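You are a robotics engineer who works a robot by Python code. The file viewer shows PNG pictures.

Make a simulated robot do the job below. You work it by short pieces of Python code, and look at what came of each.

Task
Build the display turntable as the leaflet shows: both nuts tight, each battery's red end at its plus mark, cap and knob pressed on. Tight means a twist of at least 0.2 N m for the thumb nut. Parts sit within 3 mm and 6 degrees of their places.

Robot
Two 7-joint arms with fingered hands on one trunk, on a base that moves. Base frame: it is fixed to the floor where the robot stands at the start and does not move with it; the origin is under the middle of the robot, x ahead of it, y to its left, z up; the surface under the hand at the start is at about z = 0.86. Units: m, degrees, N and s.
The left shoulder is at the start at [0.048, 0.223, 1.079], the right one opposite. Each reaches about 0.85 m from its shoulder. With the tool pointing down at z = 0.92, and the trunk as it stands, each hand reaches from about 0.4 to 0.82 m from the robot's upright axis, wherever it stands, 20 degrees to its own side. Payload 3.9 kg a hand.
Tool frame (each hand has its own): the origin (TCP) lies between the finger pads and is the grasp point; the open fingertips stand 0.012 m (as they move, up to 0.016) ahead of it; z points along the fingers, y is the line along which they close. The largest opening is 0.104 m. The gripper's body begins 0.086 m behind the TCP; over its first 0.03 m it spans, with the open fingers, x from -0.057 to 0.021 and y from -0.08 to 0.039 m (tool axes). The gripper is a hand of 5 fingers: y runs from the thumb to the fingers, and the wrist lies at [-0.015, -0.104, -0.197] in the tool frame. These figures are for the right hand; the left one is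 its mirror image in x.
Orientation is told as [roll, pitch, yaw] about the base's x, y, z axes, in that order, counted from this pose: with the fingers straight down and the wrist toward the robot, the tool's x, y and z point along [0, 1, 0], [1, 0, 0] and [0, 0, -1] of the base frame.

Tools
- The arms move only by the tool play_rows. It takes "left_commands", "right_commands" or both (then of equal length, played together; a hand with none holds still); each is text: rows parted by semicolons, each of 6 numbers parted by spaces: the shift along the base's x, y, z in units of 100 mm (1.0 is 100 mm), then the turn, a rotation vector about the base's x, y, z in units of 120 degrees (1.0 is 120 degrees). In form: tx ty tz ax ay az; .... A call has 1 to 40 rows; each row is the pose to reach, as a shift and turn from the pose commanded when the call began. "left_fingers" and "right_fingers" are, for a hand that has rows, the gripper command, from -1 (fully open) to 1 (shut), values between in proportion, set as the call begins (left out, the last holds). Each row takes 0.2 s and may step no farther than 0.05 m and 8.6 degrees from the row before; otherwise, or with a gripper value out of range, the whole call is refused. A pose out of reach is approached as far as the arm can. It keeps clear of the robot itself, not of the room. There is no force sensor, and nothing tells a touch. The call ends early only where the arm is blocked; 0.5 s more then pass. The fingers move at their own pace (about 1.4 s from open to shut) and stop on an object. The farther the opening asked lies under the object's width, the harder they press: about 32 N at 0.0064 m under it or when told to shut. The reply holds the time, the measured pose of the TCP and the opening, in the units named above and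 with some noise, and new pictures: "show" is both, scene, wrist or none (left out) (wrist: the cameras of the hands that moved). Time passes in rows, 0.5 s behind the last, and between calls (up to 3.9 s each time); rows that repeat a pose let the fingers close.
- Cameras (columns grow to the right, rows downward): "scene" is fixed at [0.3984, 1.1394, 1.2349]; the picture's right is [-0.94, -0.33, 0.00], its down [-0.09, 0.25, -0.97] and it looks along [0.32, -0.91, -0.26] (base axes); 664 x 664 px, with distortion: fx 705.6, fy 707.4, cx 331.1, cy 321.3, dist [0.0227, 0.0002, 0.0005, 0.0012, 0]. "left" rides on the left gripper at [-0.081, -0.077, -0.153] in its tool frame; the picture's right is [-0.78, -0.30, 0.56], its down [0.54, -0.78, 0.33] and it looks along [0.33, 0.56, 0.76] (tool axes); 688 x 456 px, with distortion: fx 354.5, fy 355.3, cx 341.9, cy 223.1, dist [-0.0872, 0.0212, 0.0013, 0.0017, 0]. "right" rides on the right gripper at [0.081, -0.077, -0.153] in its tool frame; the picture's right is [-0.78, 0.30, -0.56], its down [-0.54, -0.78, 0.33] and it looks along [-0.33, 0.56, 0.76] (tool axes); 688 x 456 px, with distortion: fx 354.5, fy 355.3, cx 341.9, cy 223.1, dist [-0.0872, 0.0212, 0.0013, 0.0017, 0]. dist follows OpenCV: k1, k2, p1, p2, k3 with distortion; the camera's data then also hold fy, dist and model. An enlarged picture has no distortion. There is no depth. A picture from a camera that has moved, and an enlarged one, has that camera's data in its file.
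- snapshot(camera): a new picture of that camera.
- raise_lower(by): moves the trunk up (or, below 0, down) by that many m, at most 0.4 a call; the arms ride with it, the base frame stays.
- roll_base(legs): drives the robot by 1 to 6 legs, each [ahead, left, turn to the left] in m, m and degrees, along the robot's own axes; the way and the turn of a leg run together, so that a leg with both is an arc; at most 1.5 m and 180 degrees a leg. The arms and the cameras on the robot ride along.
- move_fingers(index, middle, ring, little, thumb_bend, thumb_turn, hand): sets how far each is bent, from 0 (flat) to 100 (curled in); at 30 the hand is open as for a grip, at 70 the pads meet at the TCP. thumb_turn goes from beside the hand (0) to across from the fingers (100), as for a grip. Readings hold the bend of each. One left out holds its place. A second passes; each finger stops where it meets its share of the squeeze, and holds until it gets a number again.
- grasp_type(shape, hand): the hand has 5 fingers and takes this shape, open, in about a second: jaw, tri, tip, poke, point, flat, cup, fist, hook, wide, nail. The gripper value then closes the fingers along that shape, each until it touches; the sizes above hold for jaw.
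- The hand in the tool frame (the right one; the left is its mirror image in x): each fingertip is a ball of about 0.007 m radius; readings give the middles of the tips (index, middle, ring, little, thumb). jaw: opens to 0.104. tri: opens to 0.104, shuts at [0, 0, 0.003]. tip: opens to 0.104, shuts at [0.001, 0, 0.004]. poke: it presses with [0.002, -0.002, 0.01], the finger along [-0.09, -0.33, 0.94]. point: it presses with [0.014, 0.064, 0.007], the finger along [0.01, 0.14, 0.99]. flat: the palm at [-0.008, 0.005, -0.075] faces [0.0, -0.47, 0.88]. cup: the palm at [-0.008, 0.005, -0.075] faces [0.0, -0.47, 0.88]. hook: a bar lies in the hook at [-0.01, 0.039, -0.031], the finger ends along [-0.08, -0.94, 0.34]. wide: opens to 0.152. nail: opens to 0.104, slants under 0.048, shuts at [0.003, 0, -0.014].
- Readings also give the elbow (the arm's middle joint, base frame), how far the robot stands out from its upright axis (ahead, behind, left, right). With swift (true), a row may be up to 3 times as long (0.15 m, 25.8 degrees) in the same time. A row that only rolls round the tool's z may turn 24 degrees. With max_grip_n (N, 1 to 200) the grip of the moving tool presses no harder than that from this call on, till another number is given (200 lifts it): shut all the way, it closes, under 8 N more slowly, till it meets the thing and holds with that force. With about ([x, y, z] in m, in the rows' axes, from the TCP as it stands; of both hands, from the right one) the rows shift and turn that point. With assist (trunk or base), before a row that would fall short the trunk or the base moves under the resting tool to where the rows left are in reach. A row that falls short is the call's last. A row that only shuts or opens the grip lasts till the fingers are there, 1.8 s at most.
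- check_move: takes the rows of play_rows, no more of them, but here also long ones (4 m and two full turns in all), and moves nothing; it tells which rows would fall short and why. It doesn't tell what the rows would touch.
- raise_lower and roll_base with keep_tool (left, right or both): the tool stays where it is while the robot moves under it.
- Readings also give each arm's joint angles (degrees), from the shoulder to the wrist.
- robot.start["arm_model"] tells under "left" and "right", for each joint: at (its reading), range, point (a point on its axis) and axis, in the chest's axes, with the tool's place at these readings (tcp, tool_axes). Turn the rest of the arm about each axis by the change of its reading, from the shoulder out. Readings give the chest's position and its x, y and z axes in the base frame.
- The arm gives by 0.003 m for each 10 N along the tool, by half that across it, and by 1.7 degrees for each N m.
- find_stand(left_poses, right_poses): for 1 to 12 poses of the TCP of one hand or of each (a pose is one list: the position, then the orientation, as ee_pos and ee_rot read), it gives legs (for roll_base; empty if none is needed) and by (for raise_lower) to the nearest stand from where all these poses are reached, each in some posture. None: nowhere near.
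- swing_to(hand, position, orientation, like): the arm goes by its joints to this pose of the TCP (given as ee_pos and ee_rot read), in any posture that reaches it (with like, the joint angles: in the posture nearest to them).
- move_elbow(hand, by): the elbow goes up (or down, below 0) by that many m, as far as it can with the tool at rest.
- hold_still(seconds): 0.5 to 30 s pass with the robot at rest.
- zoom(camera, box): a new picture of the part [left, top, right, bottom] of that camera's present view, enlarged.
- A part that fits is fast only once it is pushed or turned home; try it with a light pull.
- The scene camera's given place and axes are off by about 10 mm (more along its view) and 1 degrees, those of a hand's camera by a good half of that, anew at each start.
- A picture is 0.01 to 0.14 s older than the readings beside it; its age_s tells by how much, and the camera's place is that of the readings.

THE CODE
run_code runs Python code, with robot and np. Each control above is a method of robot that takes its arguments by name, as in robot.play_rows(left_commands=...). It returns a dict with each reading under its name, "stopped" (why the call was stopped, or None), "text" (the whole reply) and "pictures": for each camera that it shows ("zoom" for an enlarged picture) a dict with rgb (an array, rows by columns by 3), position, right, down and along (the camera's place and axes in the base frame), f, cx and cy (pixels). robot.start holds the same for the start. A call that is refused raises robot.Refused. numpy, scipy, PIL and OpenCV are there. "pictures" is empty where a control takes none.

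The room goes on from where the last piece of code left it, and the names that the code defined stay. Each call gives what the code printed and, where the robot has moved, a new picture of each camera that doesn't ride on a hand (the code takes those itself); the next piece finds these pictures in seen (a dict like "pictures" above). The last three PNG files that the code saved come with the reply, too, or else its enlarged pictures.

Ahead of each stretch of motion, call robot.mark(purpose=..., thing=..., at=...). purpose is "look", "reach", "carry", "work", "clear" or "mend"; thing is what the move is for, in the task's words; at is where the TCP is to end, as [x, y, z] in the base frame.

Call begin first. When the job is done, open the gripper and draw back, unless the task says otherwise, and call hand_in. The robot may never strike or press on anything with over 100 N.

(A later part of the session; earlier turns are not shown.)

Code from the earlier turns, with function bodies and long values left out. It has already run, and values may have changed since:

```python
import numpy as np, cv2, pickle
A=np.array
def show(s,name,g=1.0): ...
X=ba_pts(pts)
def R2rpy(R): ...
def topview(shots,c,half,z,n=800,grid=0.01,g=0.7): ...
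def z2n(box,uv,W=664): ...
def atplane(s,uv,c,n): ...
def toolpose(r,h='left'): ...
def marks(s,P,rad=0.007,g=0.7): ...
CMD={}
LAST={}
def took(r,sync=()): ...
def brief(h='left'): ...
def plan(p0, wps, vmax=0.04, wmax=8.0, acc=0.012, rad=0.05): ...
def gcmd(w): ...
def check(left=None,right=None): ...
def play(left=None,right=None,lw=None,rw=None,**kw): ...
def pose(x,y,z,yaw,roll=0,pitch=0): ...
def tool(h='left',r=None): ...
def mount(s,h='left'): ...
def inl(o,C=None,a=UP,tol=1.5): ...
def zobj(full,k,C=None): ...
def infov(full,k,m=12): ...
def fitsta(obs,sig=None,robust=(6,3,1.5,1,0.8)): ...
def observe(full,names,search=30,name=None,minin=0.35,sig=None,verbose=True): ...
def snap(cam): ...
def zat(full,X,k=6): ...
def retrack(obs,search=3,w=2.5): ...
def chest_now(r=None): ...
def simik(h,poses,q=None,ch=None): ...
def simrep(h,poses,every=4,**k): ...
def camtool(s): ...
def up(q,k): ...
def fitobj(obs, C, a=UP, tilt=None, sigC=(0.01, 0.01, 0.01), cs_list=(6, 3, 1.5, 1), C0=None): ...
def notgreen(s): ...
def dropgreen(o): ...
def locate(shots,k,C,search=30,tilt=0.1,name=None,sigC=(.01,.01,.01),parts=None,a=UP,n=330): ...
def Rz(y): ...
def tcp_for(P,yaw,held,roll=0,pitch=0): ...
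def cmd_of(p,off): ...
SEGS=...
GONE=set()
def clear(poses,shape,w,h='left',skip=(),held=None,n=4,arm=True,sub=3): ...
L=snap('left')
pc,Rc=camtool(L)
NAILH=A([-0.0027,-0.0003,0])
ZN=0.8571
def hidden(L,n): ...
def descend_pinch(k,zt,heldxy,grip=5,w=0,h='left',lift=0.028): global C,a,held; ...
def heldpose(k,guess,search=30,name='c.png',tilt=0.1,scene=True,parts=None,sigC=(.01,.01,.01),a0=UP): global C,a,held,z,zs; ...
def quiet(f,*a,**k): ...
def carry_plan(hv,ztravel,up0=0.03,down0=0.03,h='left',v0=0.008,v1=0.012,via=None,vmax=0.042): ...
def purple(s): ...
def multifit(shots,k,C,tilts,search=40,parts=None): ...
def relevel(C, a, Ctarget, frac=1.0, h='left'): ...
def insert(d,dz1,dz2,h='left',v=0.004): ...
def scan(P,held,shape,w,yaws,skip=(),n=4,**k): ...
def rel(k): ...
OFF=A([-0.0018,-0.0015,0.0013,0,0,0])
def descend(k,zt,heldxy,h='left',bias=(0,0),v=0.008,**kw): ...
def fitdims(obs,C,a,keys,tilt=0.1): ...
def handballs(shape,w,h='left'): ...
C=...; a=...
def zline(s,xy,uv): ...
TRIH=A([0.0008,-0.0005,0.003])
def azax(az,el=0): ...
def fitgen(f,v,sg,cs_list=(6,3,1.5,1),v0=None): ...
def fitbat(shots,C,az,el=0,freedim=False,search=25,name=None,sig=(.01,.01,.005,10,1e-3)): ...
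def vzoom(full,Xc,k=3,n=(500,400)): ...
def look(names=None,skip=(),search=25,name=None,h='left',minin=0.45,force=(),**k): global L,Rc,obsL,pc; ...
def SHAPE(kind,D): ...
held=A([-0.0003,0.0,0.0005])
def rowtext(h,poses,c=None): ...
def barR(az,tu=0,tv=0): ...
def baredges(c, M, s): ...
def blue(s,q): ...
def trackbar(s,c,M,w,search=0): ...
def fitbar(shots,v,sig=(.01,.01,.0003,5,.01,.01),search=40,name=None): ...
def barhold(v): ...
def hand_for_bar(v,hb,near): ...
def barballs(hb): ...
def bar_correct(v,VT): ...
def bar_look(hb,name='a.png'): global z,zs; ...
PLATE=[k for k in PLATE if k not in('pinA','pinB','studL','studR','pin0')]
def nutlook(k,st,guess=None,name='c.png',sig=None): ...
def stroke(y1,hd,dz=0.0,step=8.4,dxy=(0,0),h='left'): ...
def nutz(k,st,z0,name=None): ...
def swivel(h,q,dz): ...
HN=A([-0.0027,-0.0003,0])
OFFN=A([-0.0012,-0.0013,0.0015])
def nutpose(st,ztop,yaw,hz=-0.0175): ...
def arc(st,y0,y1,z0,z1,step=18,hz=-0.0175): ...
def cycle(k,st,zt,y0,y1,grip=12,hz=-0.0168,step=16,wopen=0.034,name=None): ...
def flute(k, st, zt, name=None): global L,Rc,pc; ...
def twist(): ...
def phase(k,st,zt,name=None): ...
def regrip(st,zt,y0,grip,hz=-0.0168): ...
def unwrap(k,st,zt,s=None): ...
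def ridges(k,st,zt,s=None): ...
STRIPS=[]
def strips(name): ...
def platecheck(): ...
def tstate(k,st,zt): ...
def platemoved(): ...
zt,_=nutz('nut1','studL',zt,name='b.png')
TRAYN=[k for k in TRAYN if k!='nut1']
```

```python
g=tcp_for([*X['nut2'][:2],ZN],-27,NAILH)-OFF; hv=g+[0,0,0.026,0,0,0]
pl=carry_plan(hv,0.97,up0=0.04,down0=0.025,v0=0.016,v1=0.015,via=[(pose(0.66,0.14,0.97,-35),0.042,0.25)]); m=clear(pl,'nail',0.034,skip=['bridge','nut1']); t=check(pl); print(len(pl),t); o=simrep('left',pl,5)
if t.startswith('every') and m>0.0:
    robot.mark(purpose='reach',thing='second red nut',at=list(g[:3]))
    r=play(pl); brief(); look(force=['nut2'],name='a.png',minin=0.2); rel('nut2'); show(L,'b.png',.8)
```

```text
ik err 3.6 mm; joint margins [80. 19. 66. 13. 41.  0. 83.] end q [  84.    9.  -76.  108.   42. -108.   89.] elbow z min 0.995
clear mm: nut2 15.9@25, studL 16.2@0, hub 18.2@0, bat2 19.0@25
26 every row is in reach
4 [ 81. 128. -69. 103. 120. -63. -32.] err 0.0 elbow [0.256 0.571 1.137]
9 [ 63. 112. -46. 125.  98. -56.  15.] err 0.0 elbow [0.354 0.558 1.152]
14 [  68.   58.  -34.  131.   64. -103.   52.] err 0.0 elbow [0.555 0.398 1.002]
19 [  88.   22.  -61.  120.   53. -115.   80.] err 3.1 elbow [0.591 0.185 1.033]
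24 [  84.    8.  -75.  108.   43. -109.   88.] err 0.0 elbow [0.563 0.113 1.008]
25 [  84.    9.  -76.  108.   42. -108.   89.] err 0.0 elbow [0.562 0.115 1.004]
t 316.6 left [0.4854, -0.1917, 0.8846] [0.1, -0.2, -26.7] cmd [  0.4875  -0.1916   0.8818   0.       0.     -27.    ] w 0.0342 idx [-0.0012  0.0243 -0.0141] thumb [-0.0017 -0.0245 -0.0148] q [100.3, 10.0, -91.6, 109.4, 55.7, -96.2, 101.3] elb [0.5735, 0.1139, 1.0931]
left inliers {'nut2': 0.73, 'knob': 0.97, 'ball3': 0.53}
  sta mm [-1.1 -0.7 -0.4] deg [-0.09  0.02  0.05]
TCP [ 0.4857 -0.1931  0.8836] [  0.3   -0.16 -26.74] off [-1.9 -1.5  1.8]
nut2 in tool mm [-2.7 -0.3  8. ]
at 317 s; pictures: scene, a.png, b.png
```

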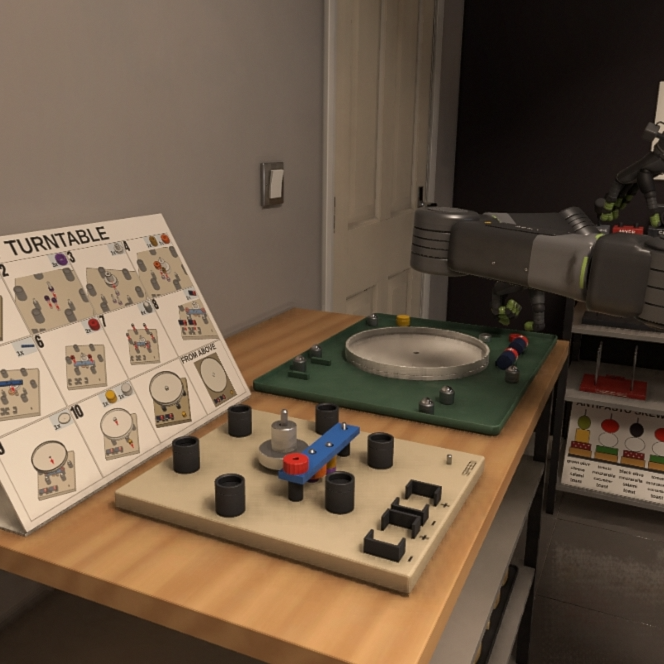

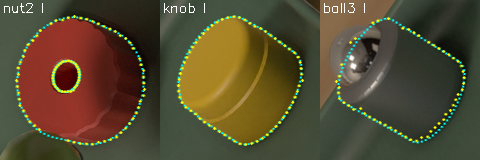

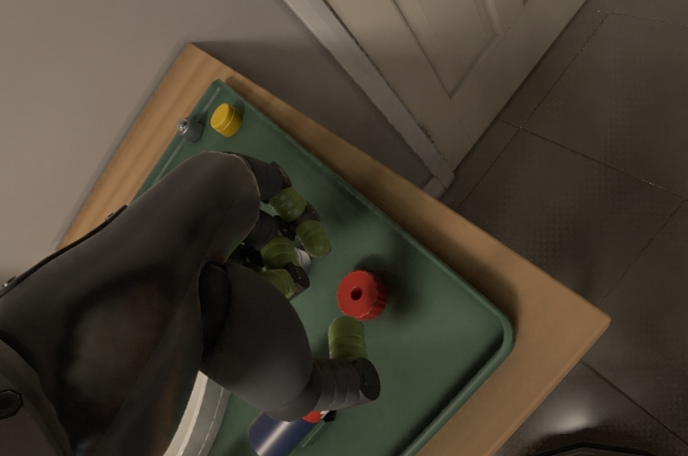

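```python
descend('nut2',ZN+0.0004,NAILH); look(force=['nut2'],minin=0.2); v=rel('nut2')
if abs(v[0]-NAILH[0])<0.0018:
    play([CMD['left']],lw=0,max_grip_n=9); brief()
    look(skip=['nut2']); heldpose('nut2',X['nut2'],name='a.png')
    GONE.add('nut2'); robot.mark(purpose='carry',thing='second red nut',at=[0.6215,0.43,0.912])
    hv=tcp_for(X['studR']+[0,0,0.011+0.005],50,held)-A([-0.0015,-0.0012,0.002,0,0,0])
    pl=carry_plan(hv,0.965,up0=0.03,down0=0.025,v0=0.009,v1=0.01,via=[(pose(0.68,0.12,0.965,0),0.04,0.25)]); m=clear(pl,'nail',0.021,held=[(*held[:2],-0.012,0.006)],skip=['floor'],n=5); t=check(pl); print(len(pl),t)
    if t.startswith('every') and LAST['left_gripper_width']>0.017 and np.degrees(np.arccos(a[2]))<4:
        r=play(pl); brief(); look(names=PLATE+['pin0','nut1']); heldpose('nut2',pc+Rc@held,tilt=0.3); print('to stud',X['studR']-(C-a*0.011))
```

```text
correction [  0.1   0.  -26.1]
left inliers {'nut2': 0.7, 'knob': 0.86, 'ball3': 0.77}
  sta mm [-0.8 -0.8  0.3] deg [ 0.03 -0.08 -0.01]
TCP [ 0.4862 -0.1925  0.8566] [  0.46  -0.18 -26.72] off [-1.4 -0.9  0.9]
nut2 in tool mm [ -3.3  -0.4 -19. ]
t 319.6 left [0.4863, -0.1936, 0.8569] [0.2, -0.2, -26.7] cmd [  0.4876  -0.1916   0.8557   0.       0.     -27.    ] w 0.0207 idx [-0.0035  0.0168 -0.0143] thumb [-0.0029 -0.0193 -0.0144] q [97.5, 9.9, -94.0, 109.0, 52.3, -94.7, 102.3] elb [0.5744, 0.1166, 1.0786]
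left inliers {'knob': 0.88, 'ball3': 0.73}
  sta mm [-1.2 -0.9  0.1] deg [ 0.01 -0.11  0.01]
TCP [ 0.4858 -0.193   0.8563] [  0.48  -0.19 -26.7 ] off [-1.8 -1.4  0.6]
nut2 at [ 0.4838 -0.1959  0.8759] tilt deg (toward x,y) [0.4 0.9] sd [0.14 0.07 0.16] inl [0.61, 0.54]
held [-0.0033 -0.0003 -0.0197] axis in tool [1.5 0.1]
ik err 0.0 mm; joint margins [61. 33. 54. 10. 98.  4. 71.] end q [ 105.  114.  -88.  131.   56. -102.   91.] elbow z min 1.065
clear mm: studR 0.3@23, floor 5.7@0, bridge 7.4@23, cap 13.0@0, studR_post 15.3@23
24 every row is in reach
t 325.5 left [0.6198, 0.4308, 0.9173] [0.0, 0.1, 50.3] cmd [ 0.6207  0.4318  0.9151  0.      0.     50.    ] w 0.0201 idx [-0.0035  0.0168 -0.0143] thumb [-0.0029 -0.0193 -0.0144] q [99.7, 114.4, -82.4, 132.5, 58.5, -101.4, 92.5] elb [0.3299, 0.571, 1.0756]
left inliers {'so_r': 0.7, 'pin0': 0.52, 'so_fr': 0.77, 'so_fl': 0.74}
  sta mm [-1.2 -0.2  1.2] deg [-0.02 -0.05  0.  ]
TCP [0.6186 0.4308 0.9167] [ 0.12  0.19 50.26] off [-2.1 -1.1  1.6]
nut2 at [0.6212 0.4292 0.9354] tilt deg (toward x,y) [-1.   0.6] sd [0.06 0.1  0.12] inl [0.57, 0.32]
held [-0.003   0.0004 -0.0186] axis in tool [ 1.3 -0.3]
to stud [ 0.0001 -0.0009 -0.0035]
at 325 s; pictures: scene, a.png, c.png
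```

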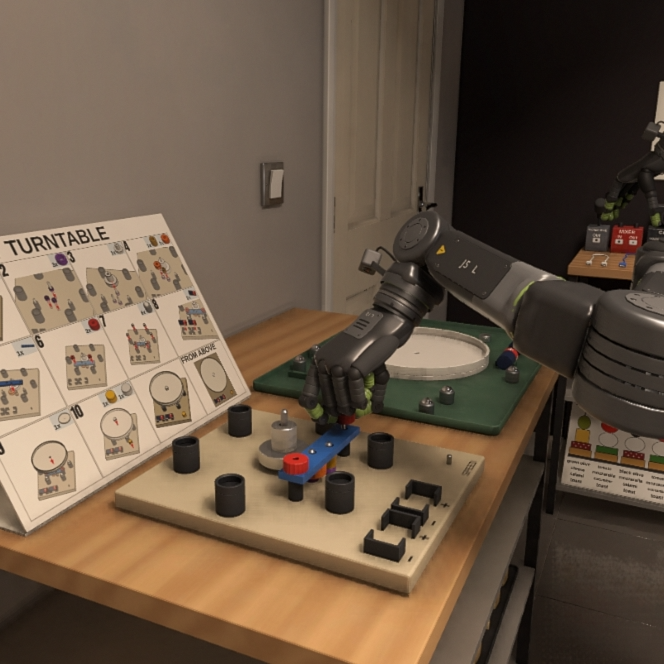

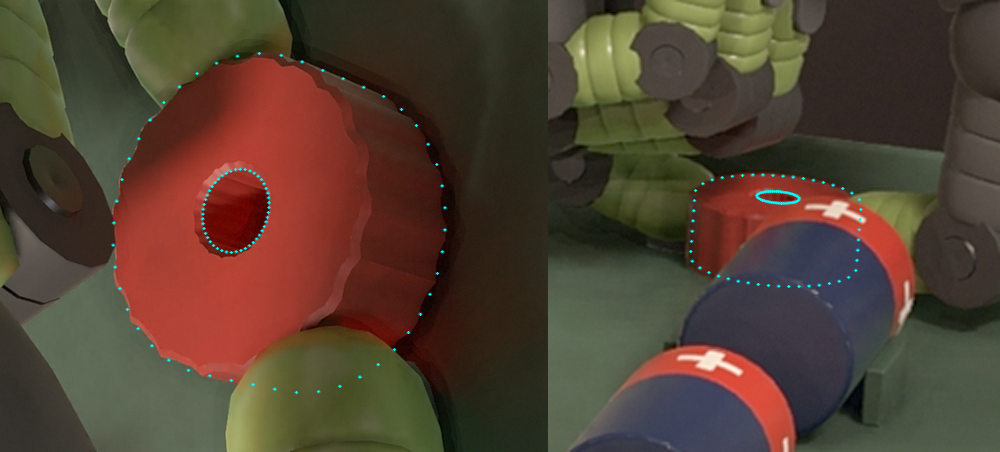

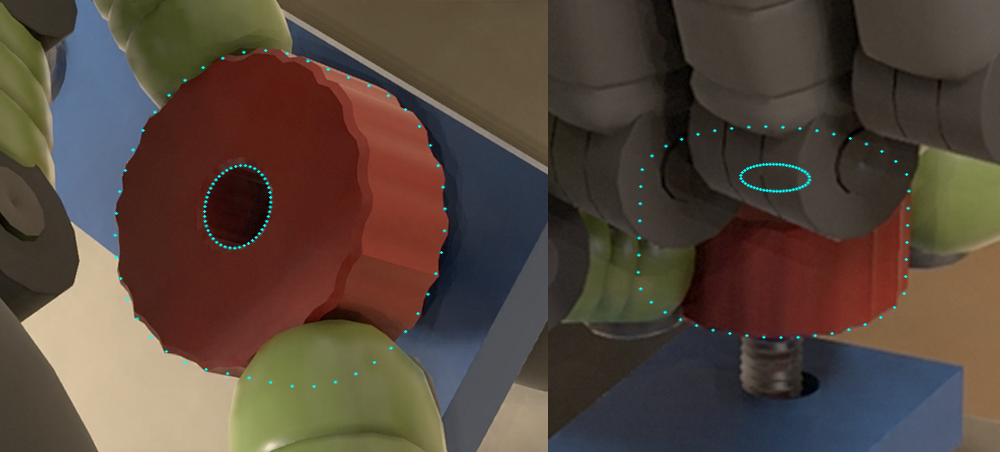

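```python
insert([-0.0002,-0.0009],-0.002,-0.0076,v=0.003)
nutlook('nut2','studR')
if np.linalg.norm((C-a*0.011-X['studR'])[:2])<0.0008 and C[2]<0.9300:
    robot.mark(purpose='work',thing='second red nut',at=[0.6215,0.428,0.911])
    pl=stroke(-125,held,dz=0.0003,step=16); t=check(pl); print(t); clear(pl,'nail',0.021,skip=['studR','bridge'])
    if t.startswith('every'):
        r=play(pl); brief(); zt,_=nutz('nut2','studR',0.9286,name='a.png')
        look(names=PLATE+['pin0','nut1'],verbose=False); print('stud in tool',np.round(Rc.T@(A([*X['studR'][:2],zt])-pc)*1000,1))
        for y in (70,80,90,100): print(y,check(np.r_[arc('studR',-125,y,zt,zt,step=20),arc('studR',y,-125,zt,zt,step=20)]))
```

```text
t 326.2 left [0.6192, 0.43, 0.91] [0.0, 0.0, 50.3] cmd [ 0.6205  0.4309  0.9075  0.      0.     50.    ] w 0.02 idx [-0.0035  0.0168 -0.0143] thumb [-0.0033 -0.0179 -0.0149] q [99.2, 114.4, -83.5, 132.7, 57.7, -100.4, 93.4] elb [0.3254, 0.5736, 1.0757]
TCP [0.6188 0.4296 0.9111] [ 0.15  0.13 50.25] off [-1.7 -1.3  3.5]
nut2 at [0.6215 0.4284 0.9292] tilt deg (toward x,y) [ 0.2 -0.4] sd [0.06 0.09 0.11] inl [0.6, 0.44]
held [-0.0028  0.0008 -0.0181] axis in tool [-0.3 -0.3]
nut bottom over bridge 4.5 mm; off stud [-0.1  0.3]
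every row is in reach
ik err 0.0 mm; joint margins [61. 18. 54. 11. 40.  6. 68.] end q [ 108.  101.  -93.   83.  123. -109. -104.] elbow z min 1.053
clear mm: pinB 3.0@8, so_rn 5.2@3, pin0 6.4@4, hub 8.3@11
t 328.9 left [0.623, 0.4274, 0.9116] [0.5, -0.2, -125.2] cmd [   0.6259    0.4287    0.9078    0.        0.     -125.    ] w 0.0199 idx [-0.0035  0.0168 -0.0143] thumb [-0.0025 -0.0189 -0.015 ] q [108.3, 101.7, -91.8, 84.4, 123.6, -109.8, -103.5] elb [0.3999, 0.5534, 1.0638]
nut top 0.92876 (gap 4.06 mm) n=82
TCP [0.6247 0.426  0.9099] [   0.58   -0.14 -124.3 ] off [-1.2 -2.7  2.1]
stud in tool [ -3.7   0.  -18.9]
70 every row is in reach
80 every row is in reach
90 every row is in reach
100 every row is in reach
at 329 s; pictures: scene, c.png, a.png
```

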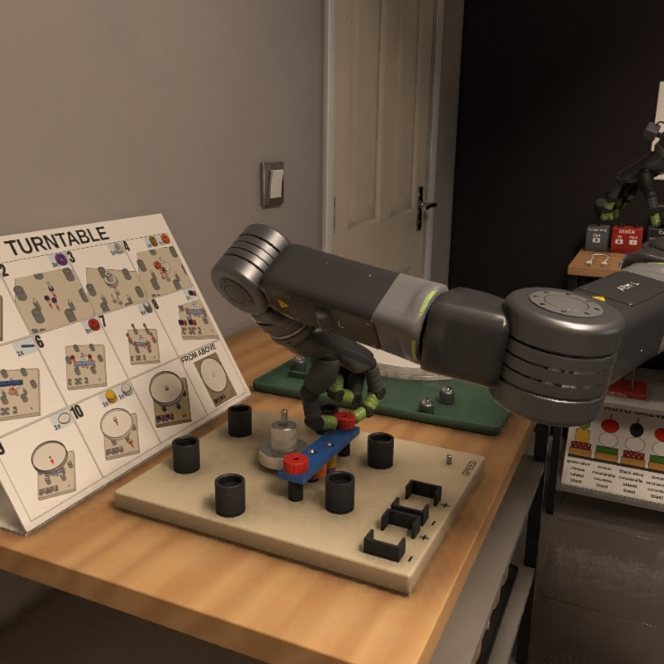

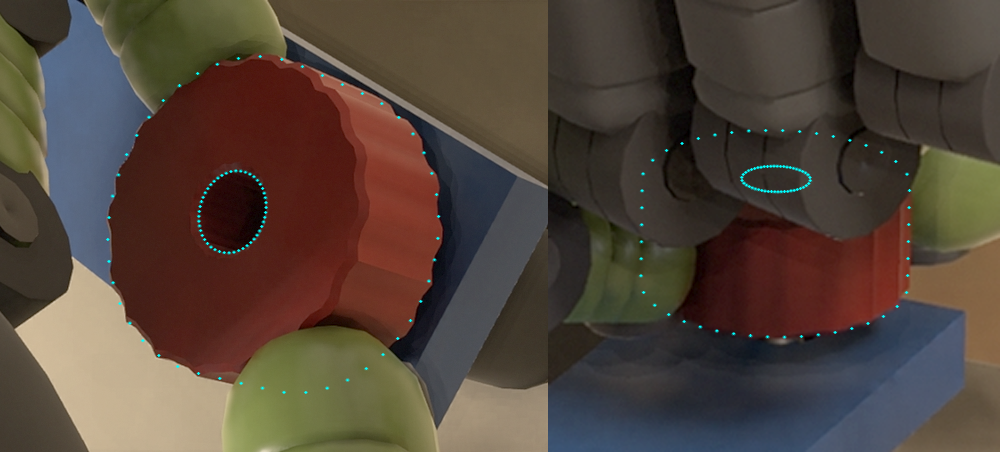

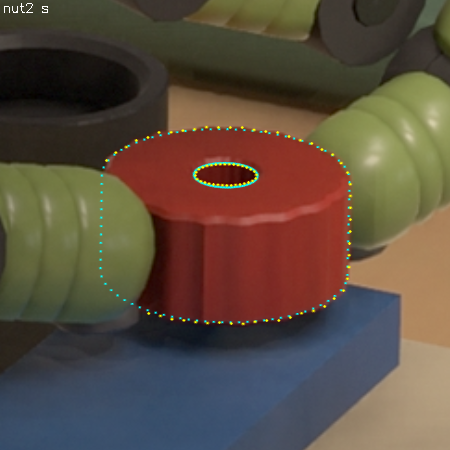

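```python
import os
import inspect
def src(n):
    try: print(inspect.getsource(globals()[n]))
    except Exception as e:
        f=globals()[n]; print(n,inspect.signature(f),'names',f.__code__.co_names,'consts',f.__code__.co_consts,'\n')
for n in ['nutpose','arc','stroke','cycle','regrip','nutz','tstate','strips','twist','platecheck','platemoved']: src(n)
print(HN,OFFN)
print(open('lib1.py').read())
```

```text
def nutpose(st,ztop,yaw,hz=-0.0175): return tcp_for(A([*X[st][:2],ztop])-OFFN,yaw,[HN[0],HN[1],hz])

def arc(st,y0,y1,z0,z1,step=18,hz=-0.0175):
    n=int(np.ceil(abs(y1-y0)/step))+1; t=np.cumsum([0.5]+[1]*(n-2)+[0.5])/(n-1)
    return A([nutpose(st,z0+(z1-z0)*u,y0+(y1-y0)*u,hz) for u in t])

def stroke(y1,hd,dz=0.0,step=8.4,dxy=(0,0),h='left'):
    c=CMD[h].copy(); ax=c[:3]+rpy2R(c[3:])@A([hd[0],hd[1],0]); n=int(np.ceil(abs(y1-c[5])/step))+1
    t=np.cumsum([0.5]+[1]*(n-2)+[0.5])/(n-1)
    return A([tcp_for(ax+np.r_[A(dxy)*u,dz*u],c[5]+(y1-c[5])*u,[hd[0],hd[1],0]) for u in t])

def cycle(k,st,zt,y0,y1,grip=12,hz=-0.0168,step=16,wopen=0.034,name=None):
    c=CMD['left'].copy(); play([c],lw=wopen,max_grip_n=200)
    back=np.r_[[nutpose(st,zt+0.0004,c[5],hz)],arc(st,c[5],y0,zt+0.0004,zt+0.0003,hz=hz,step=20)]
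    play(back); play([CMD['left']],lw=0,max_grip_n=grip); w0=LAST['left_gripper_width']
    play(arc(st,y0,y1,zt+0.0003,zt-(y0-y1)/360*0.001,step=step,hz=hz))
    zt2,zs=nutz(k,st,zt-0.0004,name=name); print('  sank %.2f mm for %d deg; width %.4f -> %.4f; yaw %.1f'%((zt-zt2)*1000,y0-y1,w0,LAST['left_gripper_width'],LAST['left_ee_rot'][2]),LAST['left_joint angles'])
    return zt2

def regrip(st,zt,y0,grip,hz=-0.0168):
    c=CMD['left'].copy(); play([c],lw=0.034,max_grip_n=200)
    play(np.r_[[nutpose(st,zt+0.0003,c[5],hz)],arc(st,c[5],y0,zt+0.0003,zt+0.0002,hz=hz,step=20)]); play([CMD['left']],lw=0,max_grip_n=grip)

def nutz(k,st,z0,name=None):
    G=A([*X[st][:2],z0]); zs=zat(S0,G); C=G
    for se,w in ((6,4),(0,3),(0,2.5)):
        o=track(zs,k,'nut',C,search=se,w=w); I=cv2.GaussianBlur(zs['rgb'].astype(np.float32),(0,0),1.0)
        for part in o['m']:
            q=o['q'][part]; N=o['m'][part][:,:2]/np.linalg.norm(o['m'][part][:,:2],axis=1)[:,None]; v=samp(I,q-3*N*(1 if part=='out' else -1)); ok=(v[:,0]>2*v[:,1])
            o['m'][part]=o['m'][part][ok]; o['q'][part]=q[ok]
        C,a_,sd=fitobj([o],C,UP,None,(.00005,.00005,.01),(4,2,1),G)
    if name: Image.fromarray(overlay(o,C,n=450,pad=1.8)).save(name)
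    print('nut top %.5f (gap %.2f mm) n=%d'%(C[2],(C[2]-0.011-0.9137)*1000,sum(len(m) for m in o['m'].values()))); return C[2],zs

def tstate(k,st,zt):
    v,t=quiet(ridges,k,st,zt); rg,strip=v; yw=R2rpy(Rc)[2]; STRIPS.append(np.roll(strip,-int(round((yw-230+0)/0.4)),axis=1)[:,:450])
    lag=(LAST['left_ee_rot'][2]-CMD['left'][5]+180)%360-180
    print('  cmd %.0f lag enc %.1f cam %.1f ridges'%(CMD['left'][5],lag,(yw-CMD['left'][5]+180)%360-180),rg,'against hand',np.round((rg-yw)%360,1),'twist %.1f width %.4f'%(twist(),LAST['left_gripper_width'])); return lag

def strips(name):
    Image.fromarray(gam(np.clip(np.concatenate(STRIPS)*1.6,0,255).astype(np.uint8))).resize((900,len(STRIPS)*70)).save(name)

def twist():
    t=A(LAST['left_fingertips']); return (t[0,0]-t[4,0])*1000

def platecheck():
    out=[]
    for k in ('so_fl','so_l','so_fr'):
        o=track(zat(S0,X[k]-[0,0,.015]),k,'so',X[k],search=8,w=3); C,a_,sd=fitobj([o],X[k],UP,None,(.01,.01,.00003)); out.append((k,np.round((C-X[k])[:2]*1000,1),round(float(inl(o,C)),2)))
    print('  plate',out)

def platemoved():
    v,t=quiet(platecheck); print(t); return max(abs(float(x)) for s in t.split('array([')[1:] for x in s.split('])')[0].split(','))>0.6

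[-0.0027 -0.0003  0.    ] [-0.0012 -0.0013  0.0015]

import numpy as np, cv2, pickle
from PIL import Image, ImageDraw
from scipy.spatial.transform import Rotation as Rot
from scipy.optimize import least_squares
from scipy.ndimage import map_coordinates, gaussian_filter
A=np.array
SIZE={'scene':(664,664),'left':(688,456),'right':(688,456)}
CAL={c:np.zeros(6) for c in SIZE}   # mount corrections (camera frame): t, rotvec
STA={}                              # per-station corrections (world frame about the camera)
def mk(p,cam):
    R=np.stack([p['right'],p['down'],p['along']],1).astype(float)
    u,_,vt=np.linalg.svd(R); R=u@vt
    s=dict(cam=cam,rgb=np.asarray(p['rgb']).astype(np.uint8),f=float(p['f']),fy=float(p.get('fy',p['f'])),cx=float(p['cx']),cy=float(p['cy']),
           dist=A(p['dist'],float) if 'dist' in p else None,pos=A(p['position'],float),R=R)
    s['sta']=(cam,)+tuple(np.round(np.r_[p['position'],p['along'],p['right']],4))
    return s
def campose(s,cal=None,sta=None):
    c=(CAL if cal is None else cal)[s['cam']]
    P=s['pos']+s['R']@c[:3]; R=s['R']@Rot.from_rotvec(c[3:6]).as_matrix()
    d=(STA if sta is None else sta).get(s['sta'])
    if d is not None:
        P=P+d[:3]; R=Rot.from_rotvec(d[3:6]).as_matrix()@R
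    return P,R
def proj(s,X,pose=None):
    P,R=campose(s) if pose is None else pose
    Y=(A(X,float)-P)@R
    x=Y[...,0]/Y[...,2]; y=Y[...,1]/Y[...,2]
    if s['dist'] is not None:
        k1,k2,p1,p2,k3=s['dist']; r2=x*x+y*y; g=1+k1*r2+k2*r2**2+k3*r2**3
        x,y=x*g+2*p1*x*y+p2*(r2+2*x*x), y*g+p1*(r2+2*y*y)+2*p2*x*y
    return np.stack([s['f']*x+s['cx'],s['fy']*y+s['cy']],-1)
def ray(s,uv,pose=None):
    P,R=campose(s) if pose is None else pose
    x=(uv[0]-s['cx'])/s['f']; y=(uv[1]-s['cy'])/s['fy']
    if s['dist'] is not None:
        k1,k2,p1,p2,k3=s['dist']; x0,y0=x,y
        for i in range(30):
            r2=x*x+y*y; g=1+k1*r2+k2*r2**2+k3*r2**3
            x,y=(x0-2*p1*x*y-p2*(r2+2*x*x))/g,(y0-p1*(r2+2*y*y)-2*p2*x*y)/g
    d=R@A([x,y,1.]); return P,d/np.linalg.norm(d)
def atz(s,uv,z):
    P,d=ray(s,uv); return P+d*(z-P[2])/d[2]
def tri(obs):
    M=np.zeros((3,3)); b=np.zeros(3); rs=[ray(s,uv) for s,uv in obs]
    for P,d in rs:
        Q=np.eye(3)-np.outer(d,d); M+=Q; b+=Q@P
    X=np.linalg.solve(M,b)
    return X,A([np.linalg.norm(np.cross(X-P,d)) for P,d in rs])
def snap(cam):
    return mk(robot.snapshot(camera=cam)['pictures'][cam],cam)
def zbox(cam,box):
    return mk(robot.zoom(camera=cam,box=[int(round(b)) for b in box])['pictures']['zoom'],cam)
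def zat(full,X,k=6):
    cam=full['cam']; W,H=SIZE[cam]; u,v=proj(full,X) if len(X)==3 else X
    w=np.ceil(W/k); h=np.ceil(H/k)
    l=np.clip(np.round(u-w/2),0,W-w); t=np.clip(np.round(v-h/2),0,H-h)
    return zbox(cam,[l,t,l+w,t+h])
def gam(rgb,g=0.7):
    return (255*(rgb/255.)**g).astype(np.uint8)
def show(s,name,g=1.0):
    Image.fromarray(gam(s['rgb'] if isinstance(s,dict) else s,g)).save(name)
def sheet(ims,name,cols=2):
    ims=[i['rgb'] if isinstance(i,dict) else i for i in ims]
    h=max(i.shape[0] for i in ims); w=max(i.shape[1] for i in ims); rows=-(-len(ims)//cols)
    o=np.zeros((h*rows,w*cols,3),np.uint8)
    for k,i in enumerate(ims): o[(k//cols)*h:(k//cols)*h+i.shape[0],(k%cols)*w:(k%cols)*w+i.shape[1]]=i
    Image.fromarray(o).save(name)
at 329 s; pictures: none, as the robot has not moved
```

```python
robot.mark(purpose='work',thing='second thumb nut',at=[0.6259,0.4287,0.9066])
for i in range(2):
    zt=cycle('nut2','studR',zt,100,-125,name='a.png')
brief('left')
```

```text
nut top 0.92815 (gap 3.45 mm) n=79
  sank 0.61 mm for 225 deg; width 0.0212 -> 0.0184; yaw -124.9 [83.1, 102.5, -73.4, 84.6, 128.6, -105.0, -106.6]
nut top 0.92752 (gap 2.82 mm) n=81
  sank 0.63 mm for 225 deg; width 0.0226 -> 0.0197; yaw -125.3 [81.8, 102.3, -72.4, 84.1, 128.9, -105.3, -107.0]
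t 349.1 left [0.6214, 0.4276, 0.9117] [0.3, -0.5, -125.3] cmd [   0.6248    0.4277    0.9092    0.        0.     -125.    ] w 0.0197 idx [-0.0021  0.0162 -0.0136] thumb [-0.0028 -0.0195 -0.0149] q [81.8, 102.3, -72.4, 84.1, 128.9, -105.3, -107.0] elb [0.3969, 0.5532, 1.094]
at 349 s; pictures: scene, a.png
```

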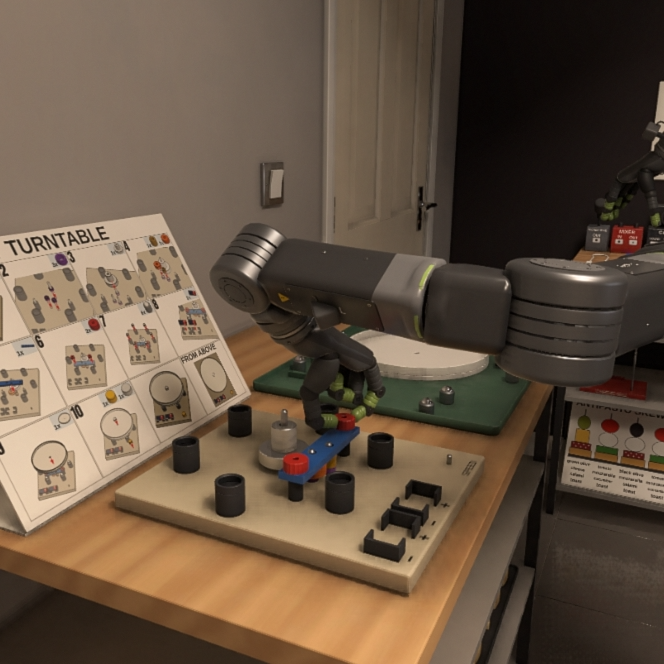

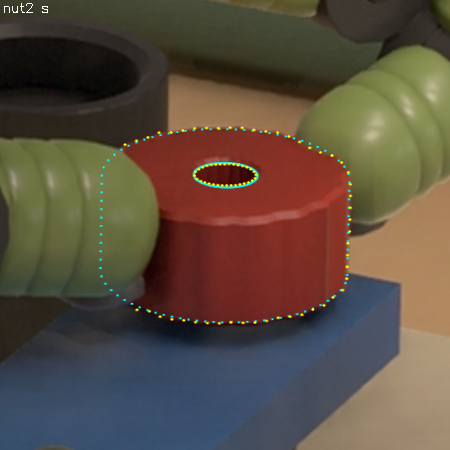

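```python
for i in range(3):
    z_old=zt; zt=cycle('nut2','studR',zt,100,-125,hz=-0.0165,name='a.png')
    if z_old-zt<0.00045: break
brief('left'); print(platemoved())
```

```text
nut top 0.92692 (gap 2.22 mm) n=79
  sank 0.60 mm for 225 deg; width 0.0228 -> 0.0207; yaw -124.9 [83.6, 102.5, -73.9, 84.4, 128.3, -104.8, -106.9]
nut top 0.92630 (gap 1.60 mm) n=78
  sank 0.61 mm for 225 deg; width 0.0210 -> 0.0196; yaw -124.8 [81.5, 102.6, -72.6, 84.4, 129.2, -104.4, -107.1]
nut top 0.92569 (gap 0.99 mm) n=80
  sank 0.61 mm for 225 deg; width 0.0208 -> 0.0192; yaw -124.8 [81.6, 102.5, -72.8, 84.3, 129.0, -104.6, -106.9]
t 380.5 left [0.622, 0.4273, 0.9106] [0.1, -0.6, -124.8] cmd [   0.6248    0.4277    0.9077    0.        0.     -125.    ] w 0.0192 idx [-0.0028  0.0169 -0.0131] thumb [-0.0034 -0.0185 -0.0145] q [81.6, 102.5, -72.8, 84.3, 129.0, -104.6, -106.9] elb [0.3984, 0.5532, 1.0993]
plate [('so_fl', array([ 0. , -0.1]), 0.78), ('so_l', array([ 0. , -0.1]), 0.7), ('so_fr', array([-0., -0.]), 0.71)]
False
at 380 s; pictures: scene, a.png
```

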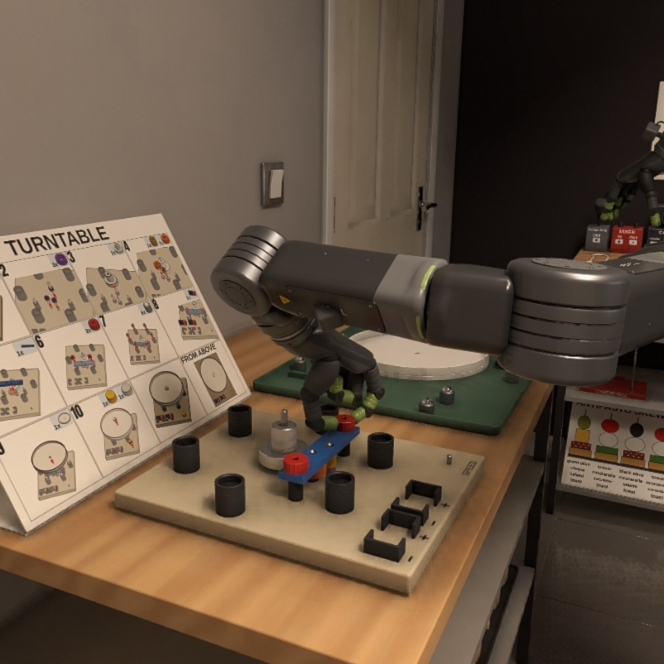

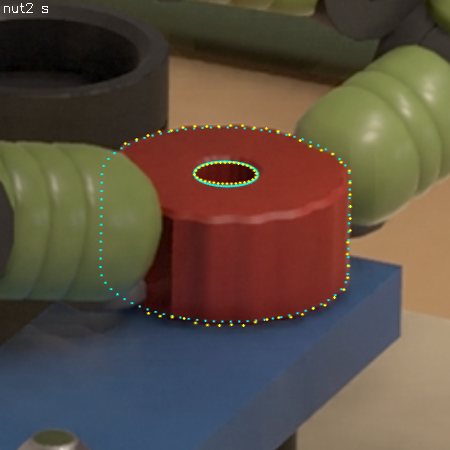

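```python
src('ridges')
regrip('studR',zt,100,14,hz=-0.0165)
play(arc('studR',100,-40,zt+0.0003,zt-0.0002,step=16,hz=-0.0165))
z1,zs=nutz('nut2','studR',zt-0.0004,name='a.png'); brief('left')
```

```text
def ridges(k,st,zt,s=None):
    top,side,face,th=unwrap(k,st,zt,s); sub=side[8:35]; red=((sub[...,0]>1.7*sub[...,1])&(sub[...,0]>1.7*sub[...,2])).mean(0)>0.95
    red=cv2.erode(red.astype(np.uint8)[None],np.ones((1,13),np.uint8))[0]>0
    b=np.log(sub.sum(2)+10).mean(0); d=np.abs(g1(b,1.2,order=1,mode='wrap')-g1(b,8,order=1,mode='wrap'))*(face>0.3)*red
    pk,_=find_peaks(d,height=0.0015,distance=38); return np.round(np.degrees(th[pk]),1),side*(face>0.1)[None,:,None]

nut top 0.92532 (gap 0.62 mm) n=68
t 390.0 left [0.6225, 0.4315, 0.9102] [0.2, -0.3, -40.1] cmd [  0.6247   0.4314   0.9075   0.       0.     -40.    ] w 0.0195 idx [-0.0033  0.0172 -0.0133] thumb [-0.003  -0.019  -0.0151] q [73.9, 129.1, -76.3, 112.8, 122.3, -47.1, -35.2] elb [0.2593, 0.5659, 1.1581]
at 390 s; pictures: scene, a.png
```

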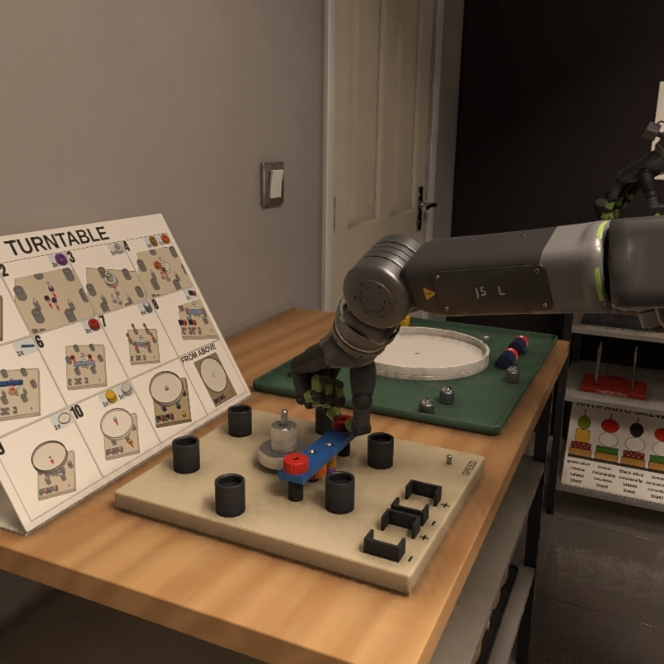

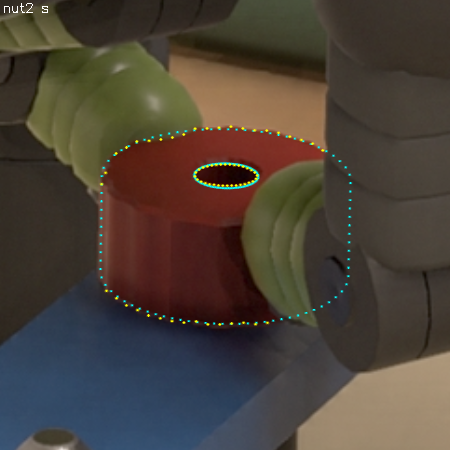

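```python
zt=z1; STRIPS=[]
tstate('nut2','studR',zt)
for y1 in (-85,-125):
    y0=CMD['left'][5]; play(arc('studR',y0,y1,zt+0.0001,zt,step=14,hz=-0.0165),lw=0,max_grip_n=20)
    zt,zs=nutz('nut2','studR',zt,name='a.png'); tstate('nut2','studR',zt)
strips('b.png'); print(platemoved())
```

```text
cmd -40 lag enc -0.1 cam -0.0 ridges [163.6 183.2 203.6 224.4 245.6] against hand [203.6 223.2 243.6 264.4 285.6] twist -0.3 width 0.0195
nut top 0.92514 (gap 0.44 mm) n=51
  cmd -85 lag enc 0.3 cam 0.9 ridges [122.  140.8 161.2 182.  203.6] against hand [206.1 224.9 245.3 266.1 287.7] twist -0.3 width 0.0191
nut top 0.92521 (gap 0.51 mm) n=80
  cmd -125 lag enc 0.2 cam 1.1 ridges [ 82.4 104.8 123.6 144.4 166.4] against hand [206.3 228.7 247.5 268.3 290.3] twist 2.4 width 0.0191
plate [('so_fl', array([ 0. , -0.1]), 0.78), ('so_l', array([ 0., -0.]), 0.79), ('so_fr', array([-0., -0.]), 0.71)]
False
at 393 s; pictures: scene, a.png, b.png
```

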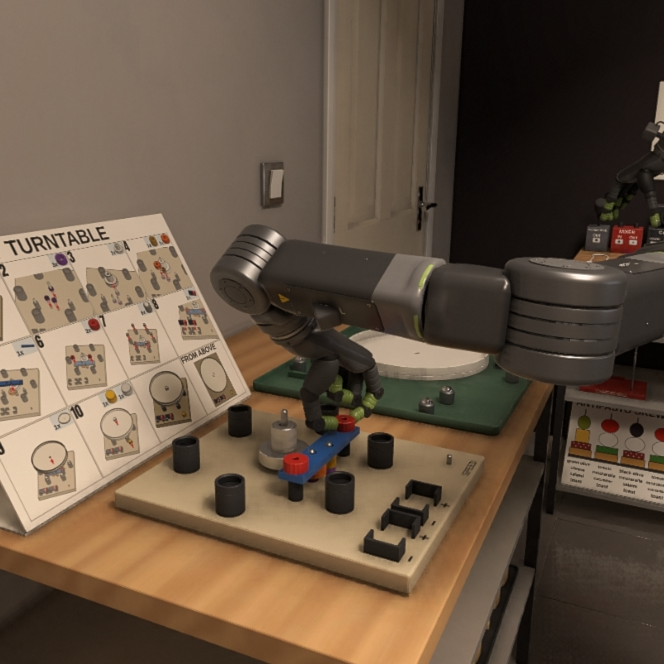

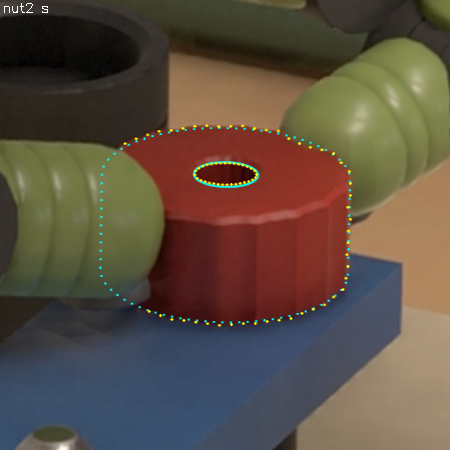

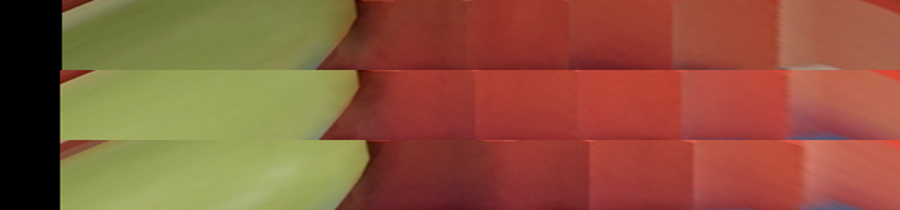

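```python
zt=0.9252; STRIPS=[]
regrip('studR',zt,20,32,hz=-0.0165)
tstate('nut2','studR',zt)
for y1 in (-40,-70):
    y0=CMD['left'][5]; play(arc('studR',y0,y1,zt+0.0002,zt+0.0002,step=10,hz=-0.0165))
    z_,zs=nutz('nut2','studR',zt,name='a.png'); tstate('nut2','studR',zt)
strips('b.png'); print(platemoved())
```

```text
cmd 20 lag enc 0.3 cam 0.3 ridges [223.2 243.2 265.6 281.6 311.2] against hand [202.9 222.9 245.3 261.3 290.9] twist -1.3 width 0.0184
nut top 0.92522 (gap 0.52 mm) n=72
  cmd -40 lag enc 0.6 cam 0.9 ridges [175.6 200.4 215.6 238.8 258.4] against hand [214.7 239.5 254.7 277.9 297.5] twist 4.4 width 0.0169
Traceback (most recent call last):
  File "code118", line 6, in <module>
    z_,zs=nutz('nut2','studR',zt,name='a.png'); tstate('nut2','studR',zt)
          ~~~~^^^^^^^^^^^^^^^^^^^^^^^^^^^^^^^^
  File "code96", line 7, in nutz
    q=o['q'][part]; N=o['m'][part][:,:2]/np.linalg.norm(o['m'][part][:,:2],axis=1)[:,None]; v=samp(I,q-3*N*(1 if part=='out' else -1)); ok=(v[:,0]>2*v[:,1])
                                                                                              ~~~~^^^^^^^^^^^^^^^^^^^^^^^^^^^^^^^^^^^^
cv2.error: OpenCV(4.12.0) /io/opencv/modules/imgproc/src/imgwarp.cpp:1703: error: (-215:Assertion failed) !_map1.empty() in function 'remap'
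at 402 s; pictures: scene, a.png
```

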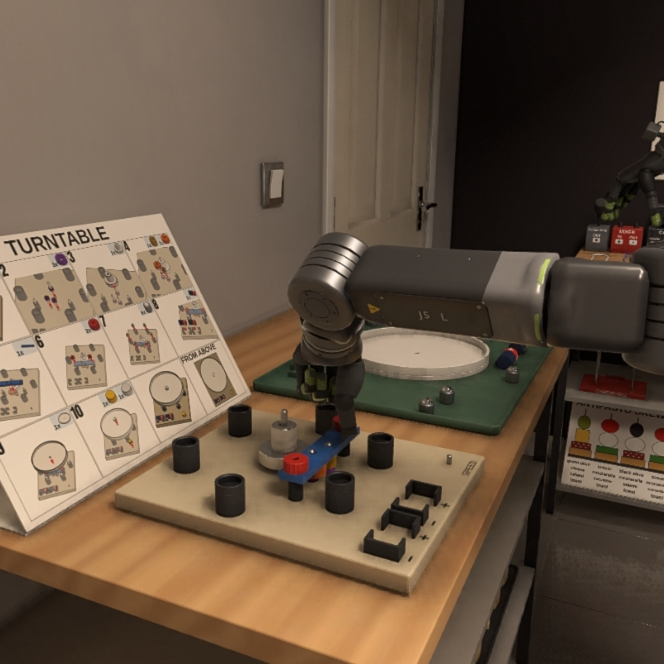

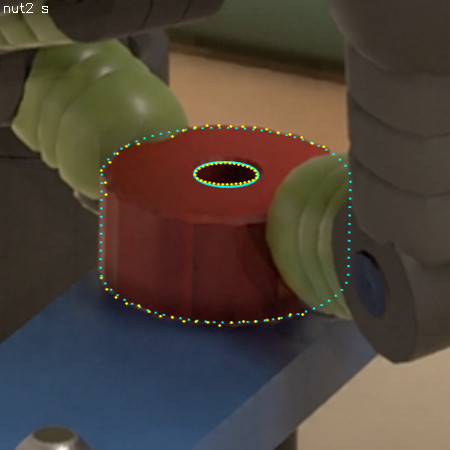

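```python
tstate('nut2','studR',zt); strips('b.png'); print(platemoved()); brief('left')
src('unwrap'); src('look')
ys=[]
for i in range(3):
    quiet(unwrap,'nut2','studR',zt); ys.append(R2rpy(Rc))
print(np.round(ys,2))
show(zat(L,A([*X['studR'][:2],0.922]),4),'c.png',0.7)
```

```text
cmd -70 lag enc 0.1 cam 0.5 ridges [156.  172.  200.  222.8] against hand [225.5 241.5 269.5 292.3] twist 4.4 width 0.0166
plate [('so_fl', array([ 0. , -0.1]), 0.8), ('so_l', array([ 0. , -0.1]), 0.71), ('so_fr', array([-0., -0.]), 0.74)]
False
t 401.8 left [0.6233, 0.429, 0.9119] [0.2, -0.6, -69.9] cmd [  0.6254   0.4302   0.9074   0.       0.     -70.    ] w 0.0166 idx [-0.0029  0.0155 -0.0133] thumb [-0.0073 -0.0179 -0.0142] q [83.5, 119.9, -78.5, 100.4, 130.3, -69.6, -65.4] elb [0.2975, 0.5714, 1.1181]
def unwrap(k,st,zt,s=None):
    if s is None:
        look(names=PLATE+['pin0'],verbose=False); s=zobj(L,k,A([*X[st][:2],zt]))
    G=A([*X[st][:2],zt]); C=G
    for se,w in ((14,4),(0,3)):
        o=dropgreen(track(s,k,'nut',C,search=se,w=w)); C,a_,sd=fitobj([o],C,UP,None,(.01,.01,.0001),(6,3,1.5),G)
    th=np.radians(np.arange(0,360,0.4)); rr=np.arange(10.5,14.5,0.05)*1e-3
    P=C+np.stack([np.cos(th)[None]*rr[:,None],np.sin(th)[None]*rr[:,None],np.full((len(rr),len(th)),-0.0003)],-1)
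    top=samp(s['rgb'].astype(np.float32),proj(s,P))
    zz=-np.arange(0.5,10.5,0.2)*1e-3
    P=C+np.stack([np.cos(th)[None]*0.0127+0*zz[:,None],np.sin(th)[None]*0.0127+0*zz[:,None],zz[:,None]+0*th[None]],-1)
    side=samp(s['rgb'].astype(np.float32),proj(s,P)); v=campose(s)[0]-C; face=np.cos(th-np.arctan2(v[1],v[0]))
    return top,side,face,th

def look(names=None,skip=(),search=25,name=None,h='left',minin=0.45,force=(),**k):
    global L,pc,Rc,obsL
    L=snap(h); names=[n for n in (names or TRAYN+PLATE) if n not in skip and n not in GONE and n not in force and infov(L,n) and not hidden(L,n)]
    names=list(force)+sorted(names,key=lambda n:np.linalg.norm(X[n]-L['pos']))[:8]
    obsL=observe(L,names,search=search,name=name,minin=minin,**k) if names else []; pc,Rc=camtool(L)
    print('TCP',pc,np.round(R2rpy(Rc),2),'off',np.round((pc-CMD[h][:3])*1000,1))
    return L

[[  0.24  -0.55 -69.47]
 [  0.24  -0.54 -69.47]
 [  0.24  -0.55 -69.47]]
at 402 s; pictures: b.png, c.png
```

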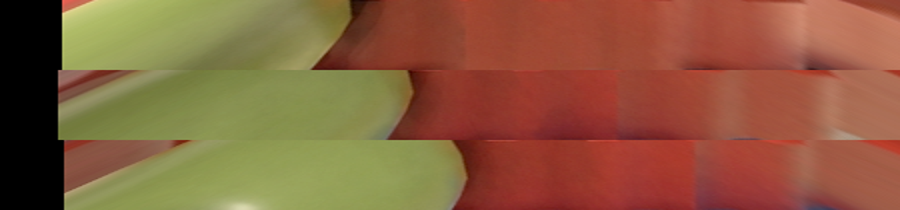

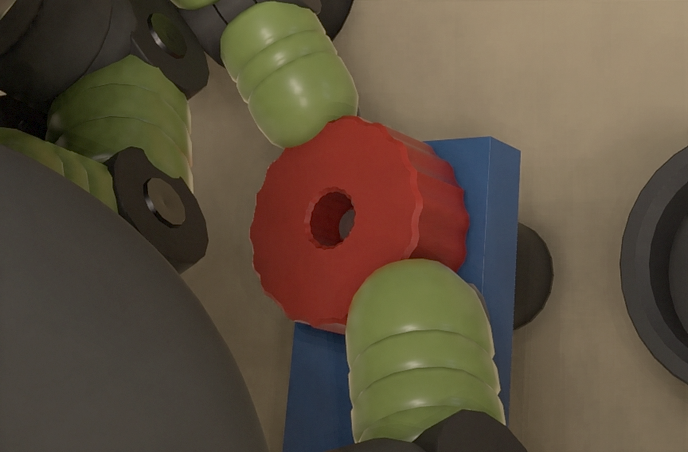

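```python
X['nut2']=A([*X['studR'][:2],0.9252]); GONE.discard('nut2')
if 'nut2' in TRAYN: TRAYN.remove('nut2')
print(TRAYN,PLATE,GONE, X['nut1'])
robot.mark(purpose='work',thing='second thumb nut',at=[0.6235,0.4297,0.923])
play([CMD['left']],lw=0.036,max_grip_n=200)
quiet(unwrap,'nut2','studR',zt); print('released',np.round(R2rpy(Rc),2),pc)
tstate('nut2','studR',zt)
def tripose(st,yaw,dz=0.0035): return tcp_for(A([*X[st][:2],0.9252-dz])-OFFN,yaw,TRIH)
p1=tripose('studR',14); up=p1+[0,0,0.028,0,0,0]; print(p1)
path=plan(CMD['left'],[(CMD['left']+[0,0,0.018,0,0,0],0.015,0.01),(up,0.04)])
clear(path,'nail',0.036,skip=('nut2','studR'))
clear([up,up],'tri',0.104,skip=())
for yw in (14,-6,-26): clear([tripose('studR',yw)]*2,'tri',0.036,skip=('nut2','studR'),arm=False)
print(check(path)); print(len(path))
```

```text
['knob', 'cap', 'ball1', 'ball2', 'ball3', 'ball4', 'ball5', 'ball6'] ['kpin', 'so_r', 'so_rn', 'so_fr', 'so_fl', 'so_l', 'so_ln'] {'bh2', 'sp2', 'bh1', 'sp3', 'bh3', 'bar', 'bh0', 'sp1'} [0.6339 0.5435 0.9252]
released [  0.18  -0.07 -69.88] [0.6257 0.4298 0.9086]
  cmd -70 lag enc 0.2 cam 0.1 ridges [ 98.  117.2 133.6 160.8 182.4 200.4 222.8] against hand [167.9 187.1 203.5 230.7 252.3 270.3 292.7] twist 0.5 width 0.0362
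[ 0.6234  0.4289  0.9232  0.      0.     14.    ]
ik err 0.0 mm; joint margins [ 87.   5.  70.  15.  34.  44. 108.] end q [ 43. 142. -57. 129.  83. -36.  62.] elbow z min 1.117
clear mm: bridge 12.3@0, pinB 15.0@0, so_r 19.8@0, brass 26.3@0
ik err 2.0 mm; joint margins [102.   1.  90.  15.  80.  87. 108.] end q [ 36. 146. -57. 129.  84. -28.  63.] elbow z min 1.312
clear mm: hub 16.5@0, pin0 18.7@0, so_rn 27.9@0, hub_fl 36.5@0
clear mm: bridge 2.1@0, so_rn 6.9@0, hub_fl 18.0@0, pin0 20.9@0
clear mm: bridge 2.5@0, so_rn 3.4@0, pin0 17.4@0, hub_fl 22.1@0
clear mm: bridge 1.5@0, so_rn 4.6@0, pin0 18.7@0, so_r 22.3@0
every row is in reach
14
at 403 s; pictures: scene, 1209_zoom.png, 1210_zoom.png, 1211_zoom.png
```

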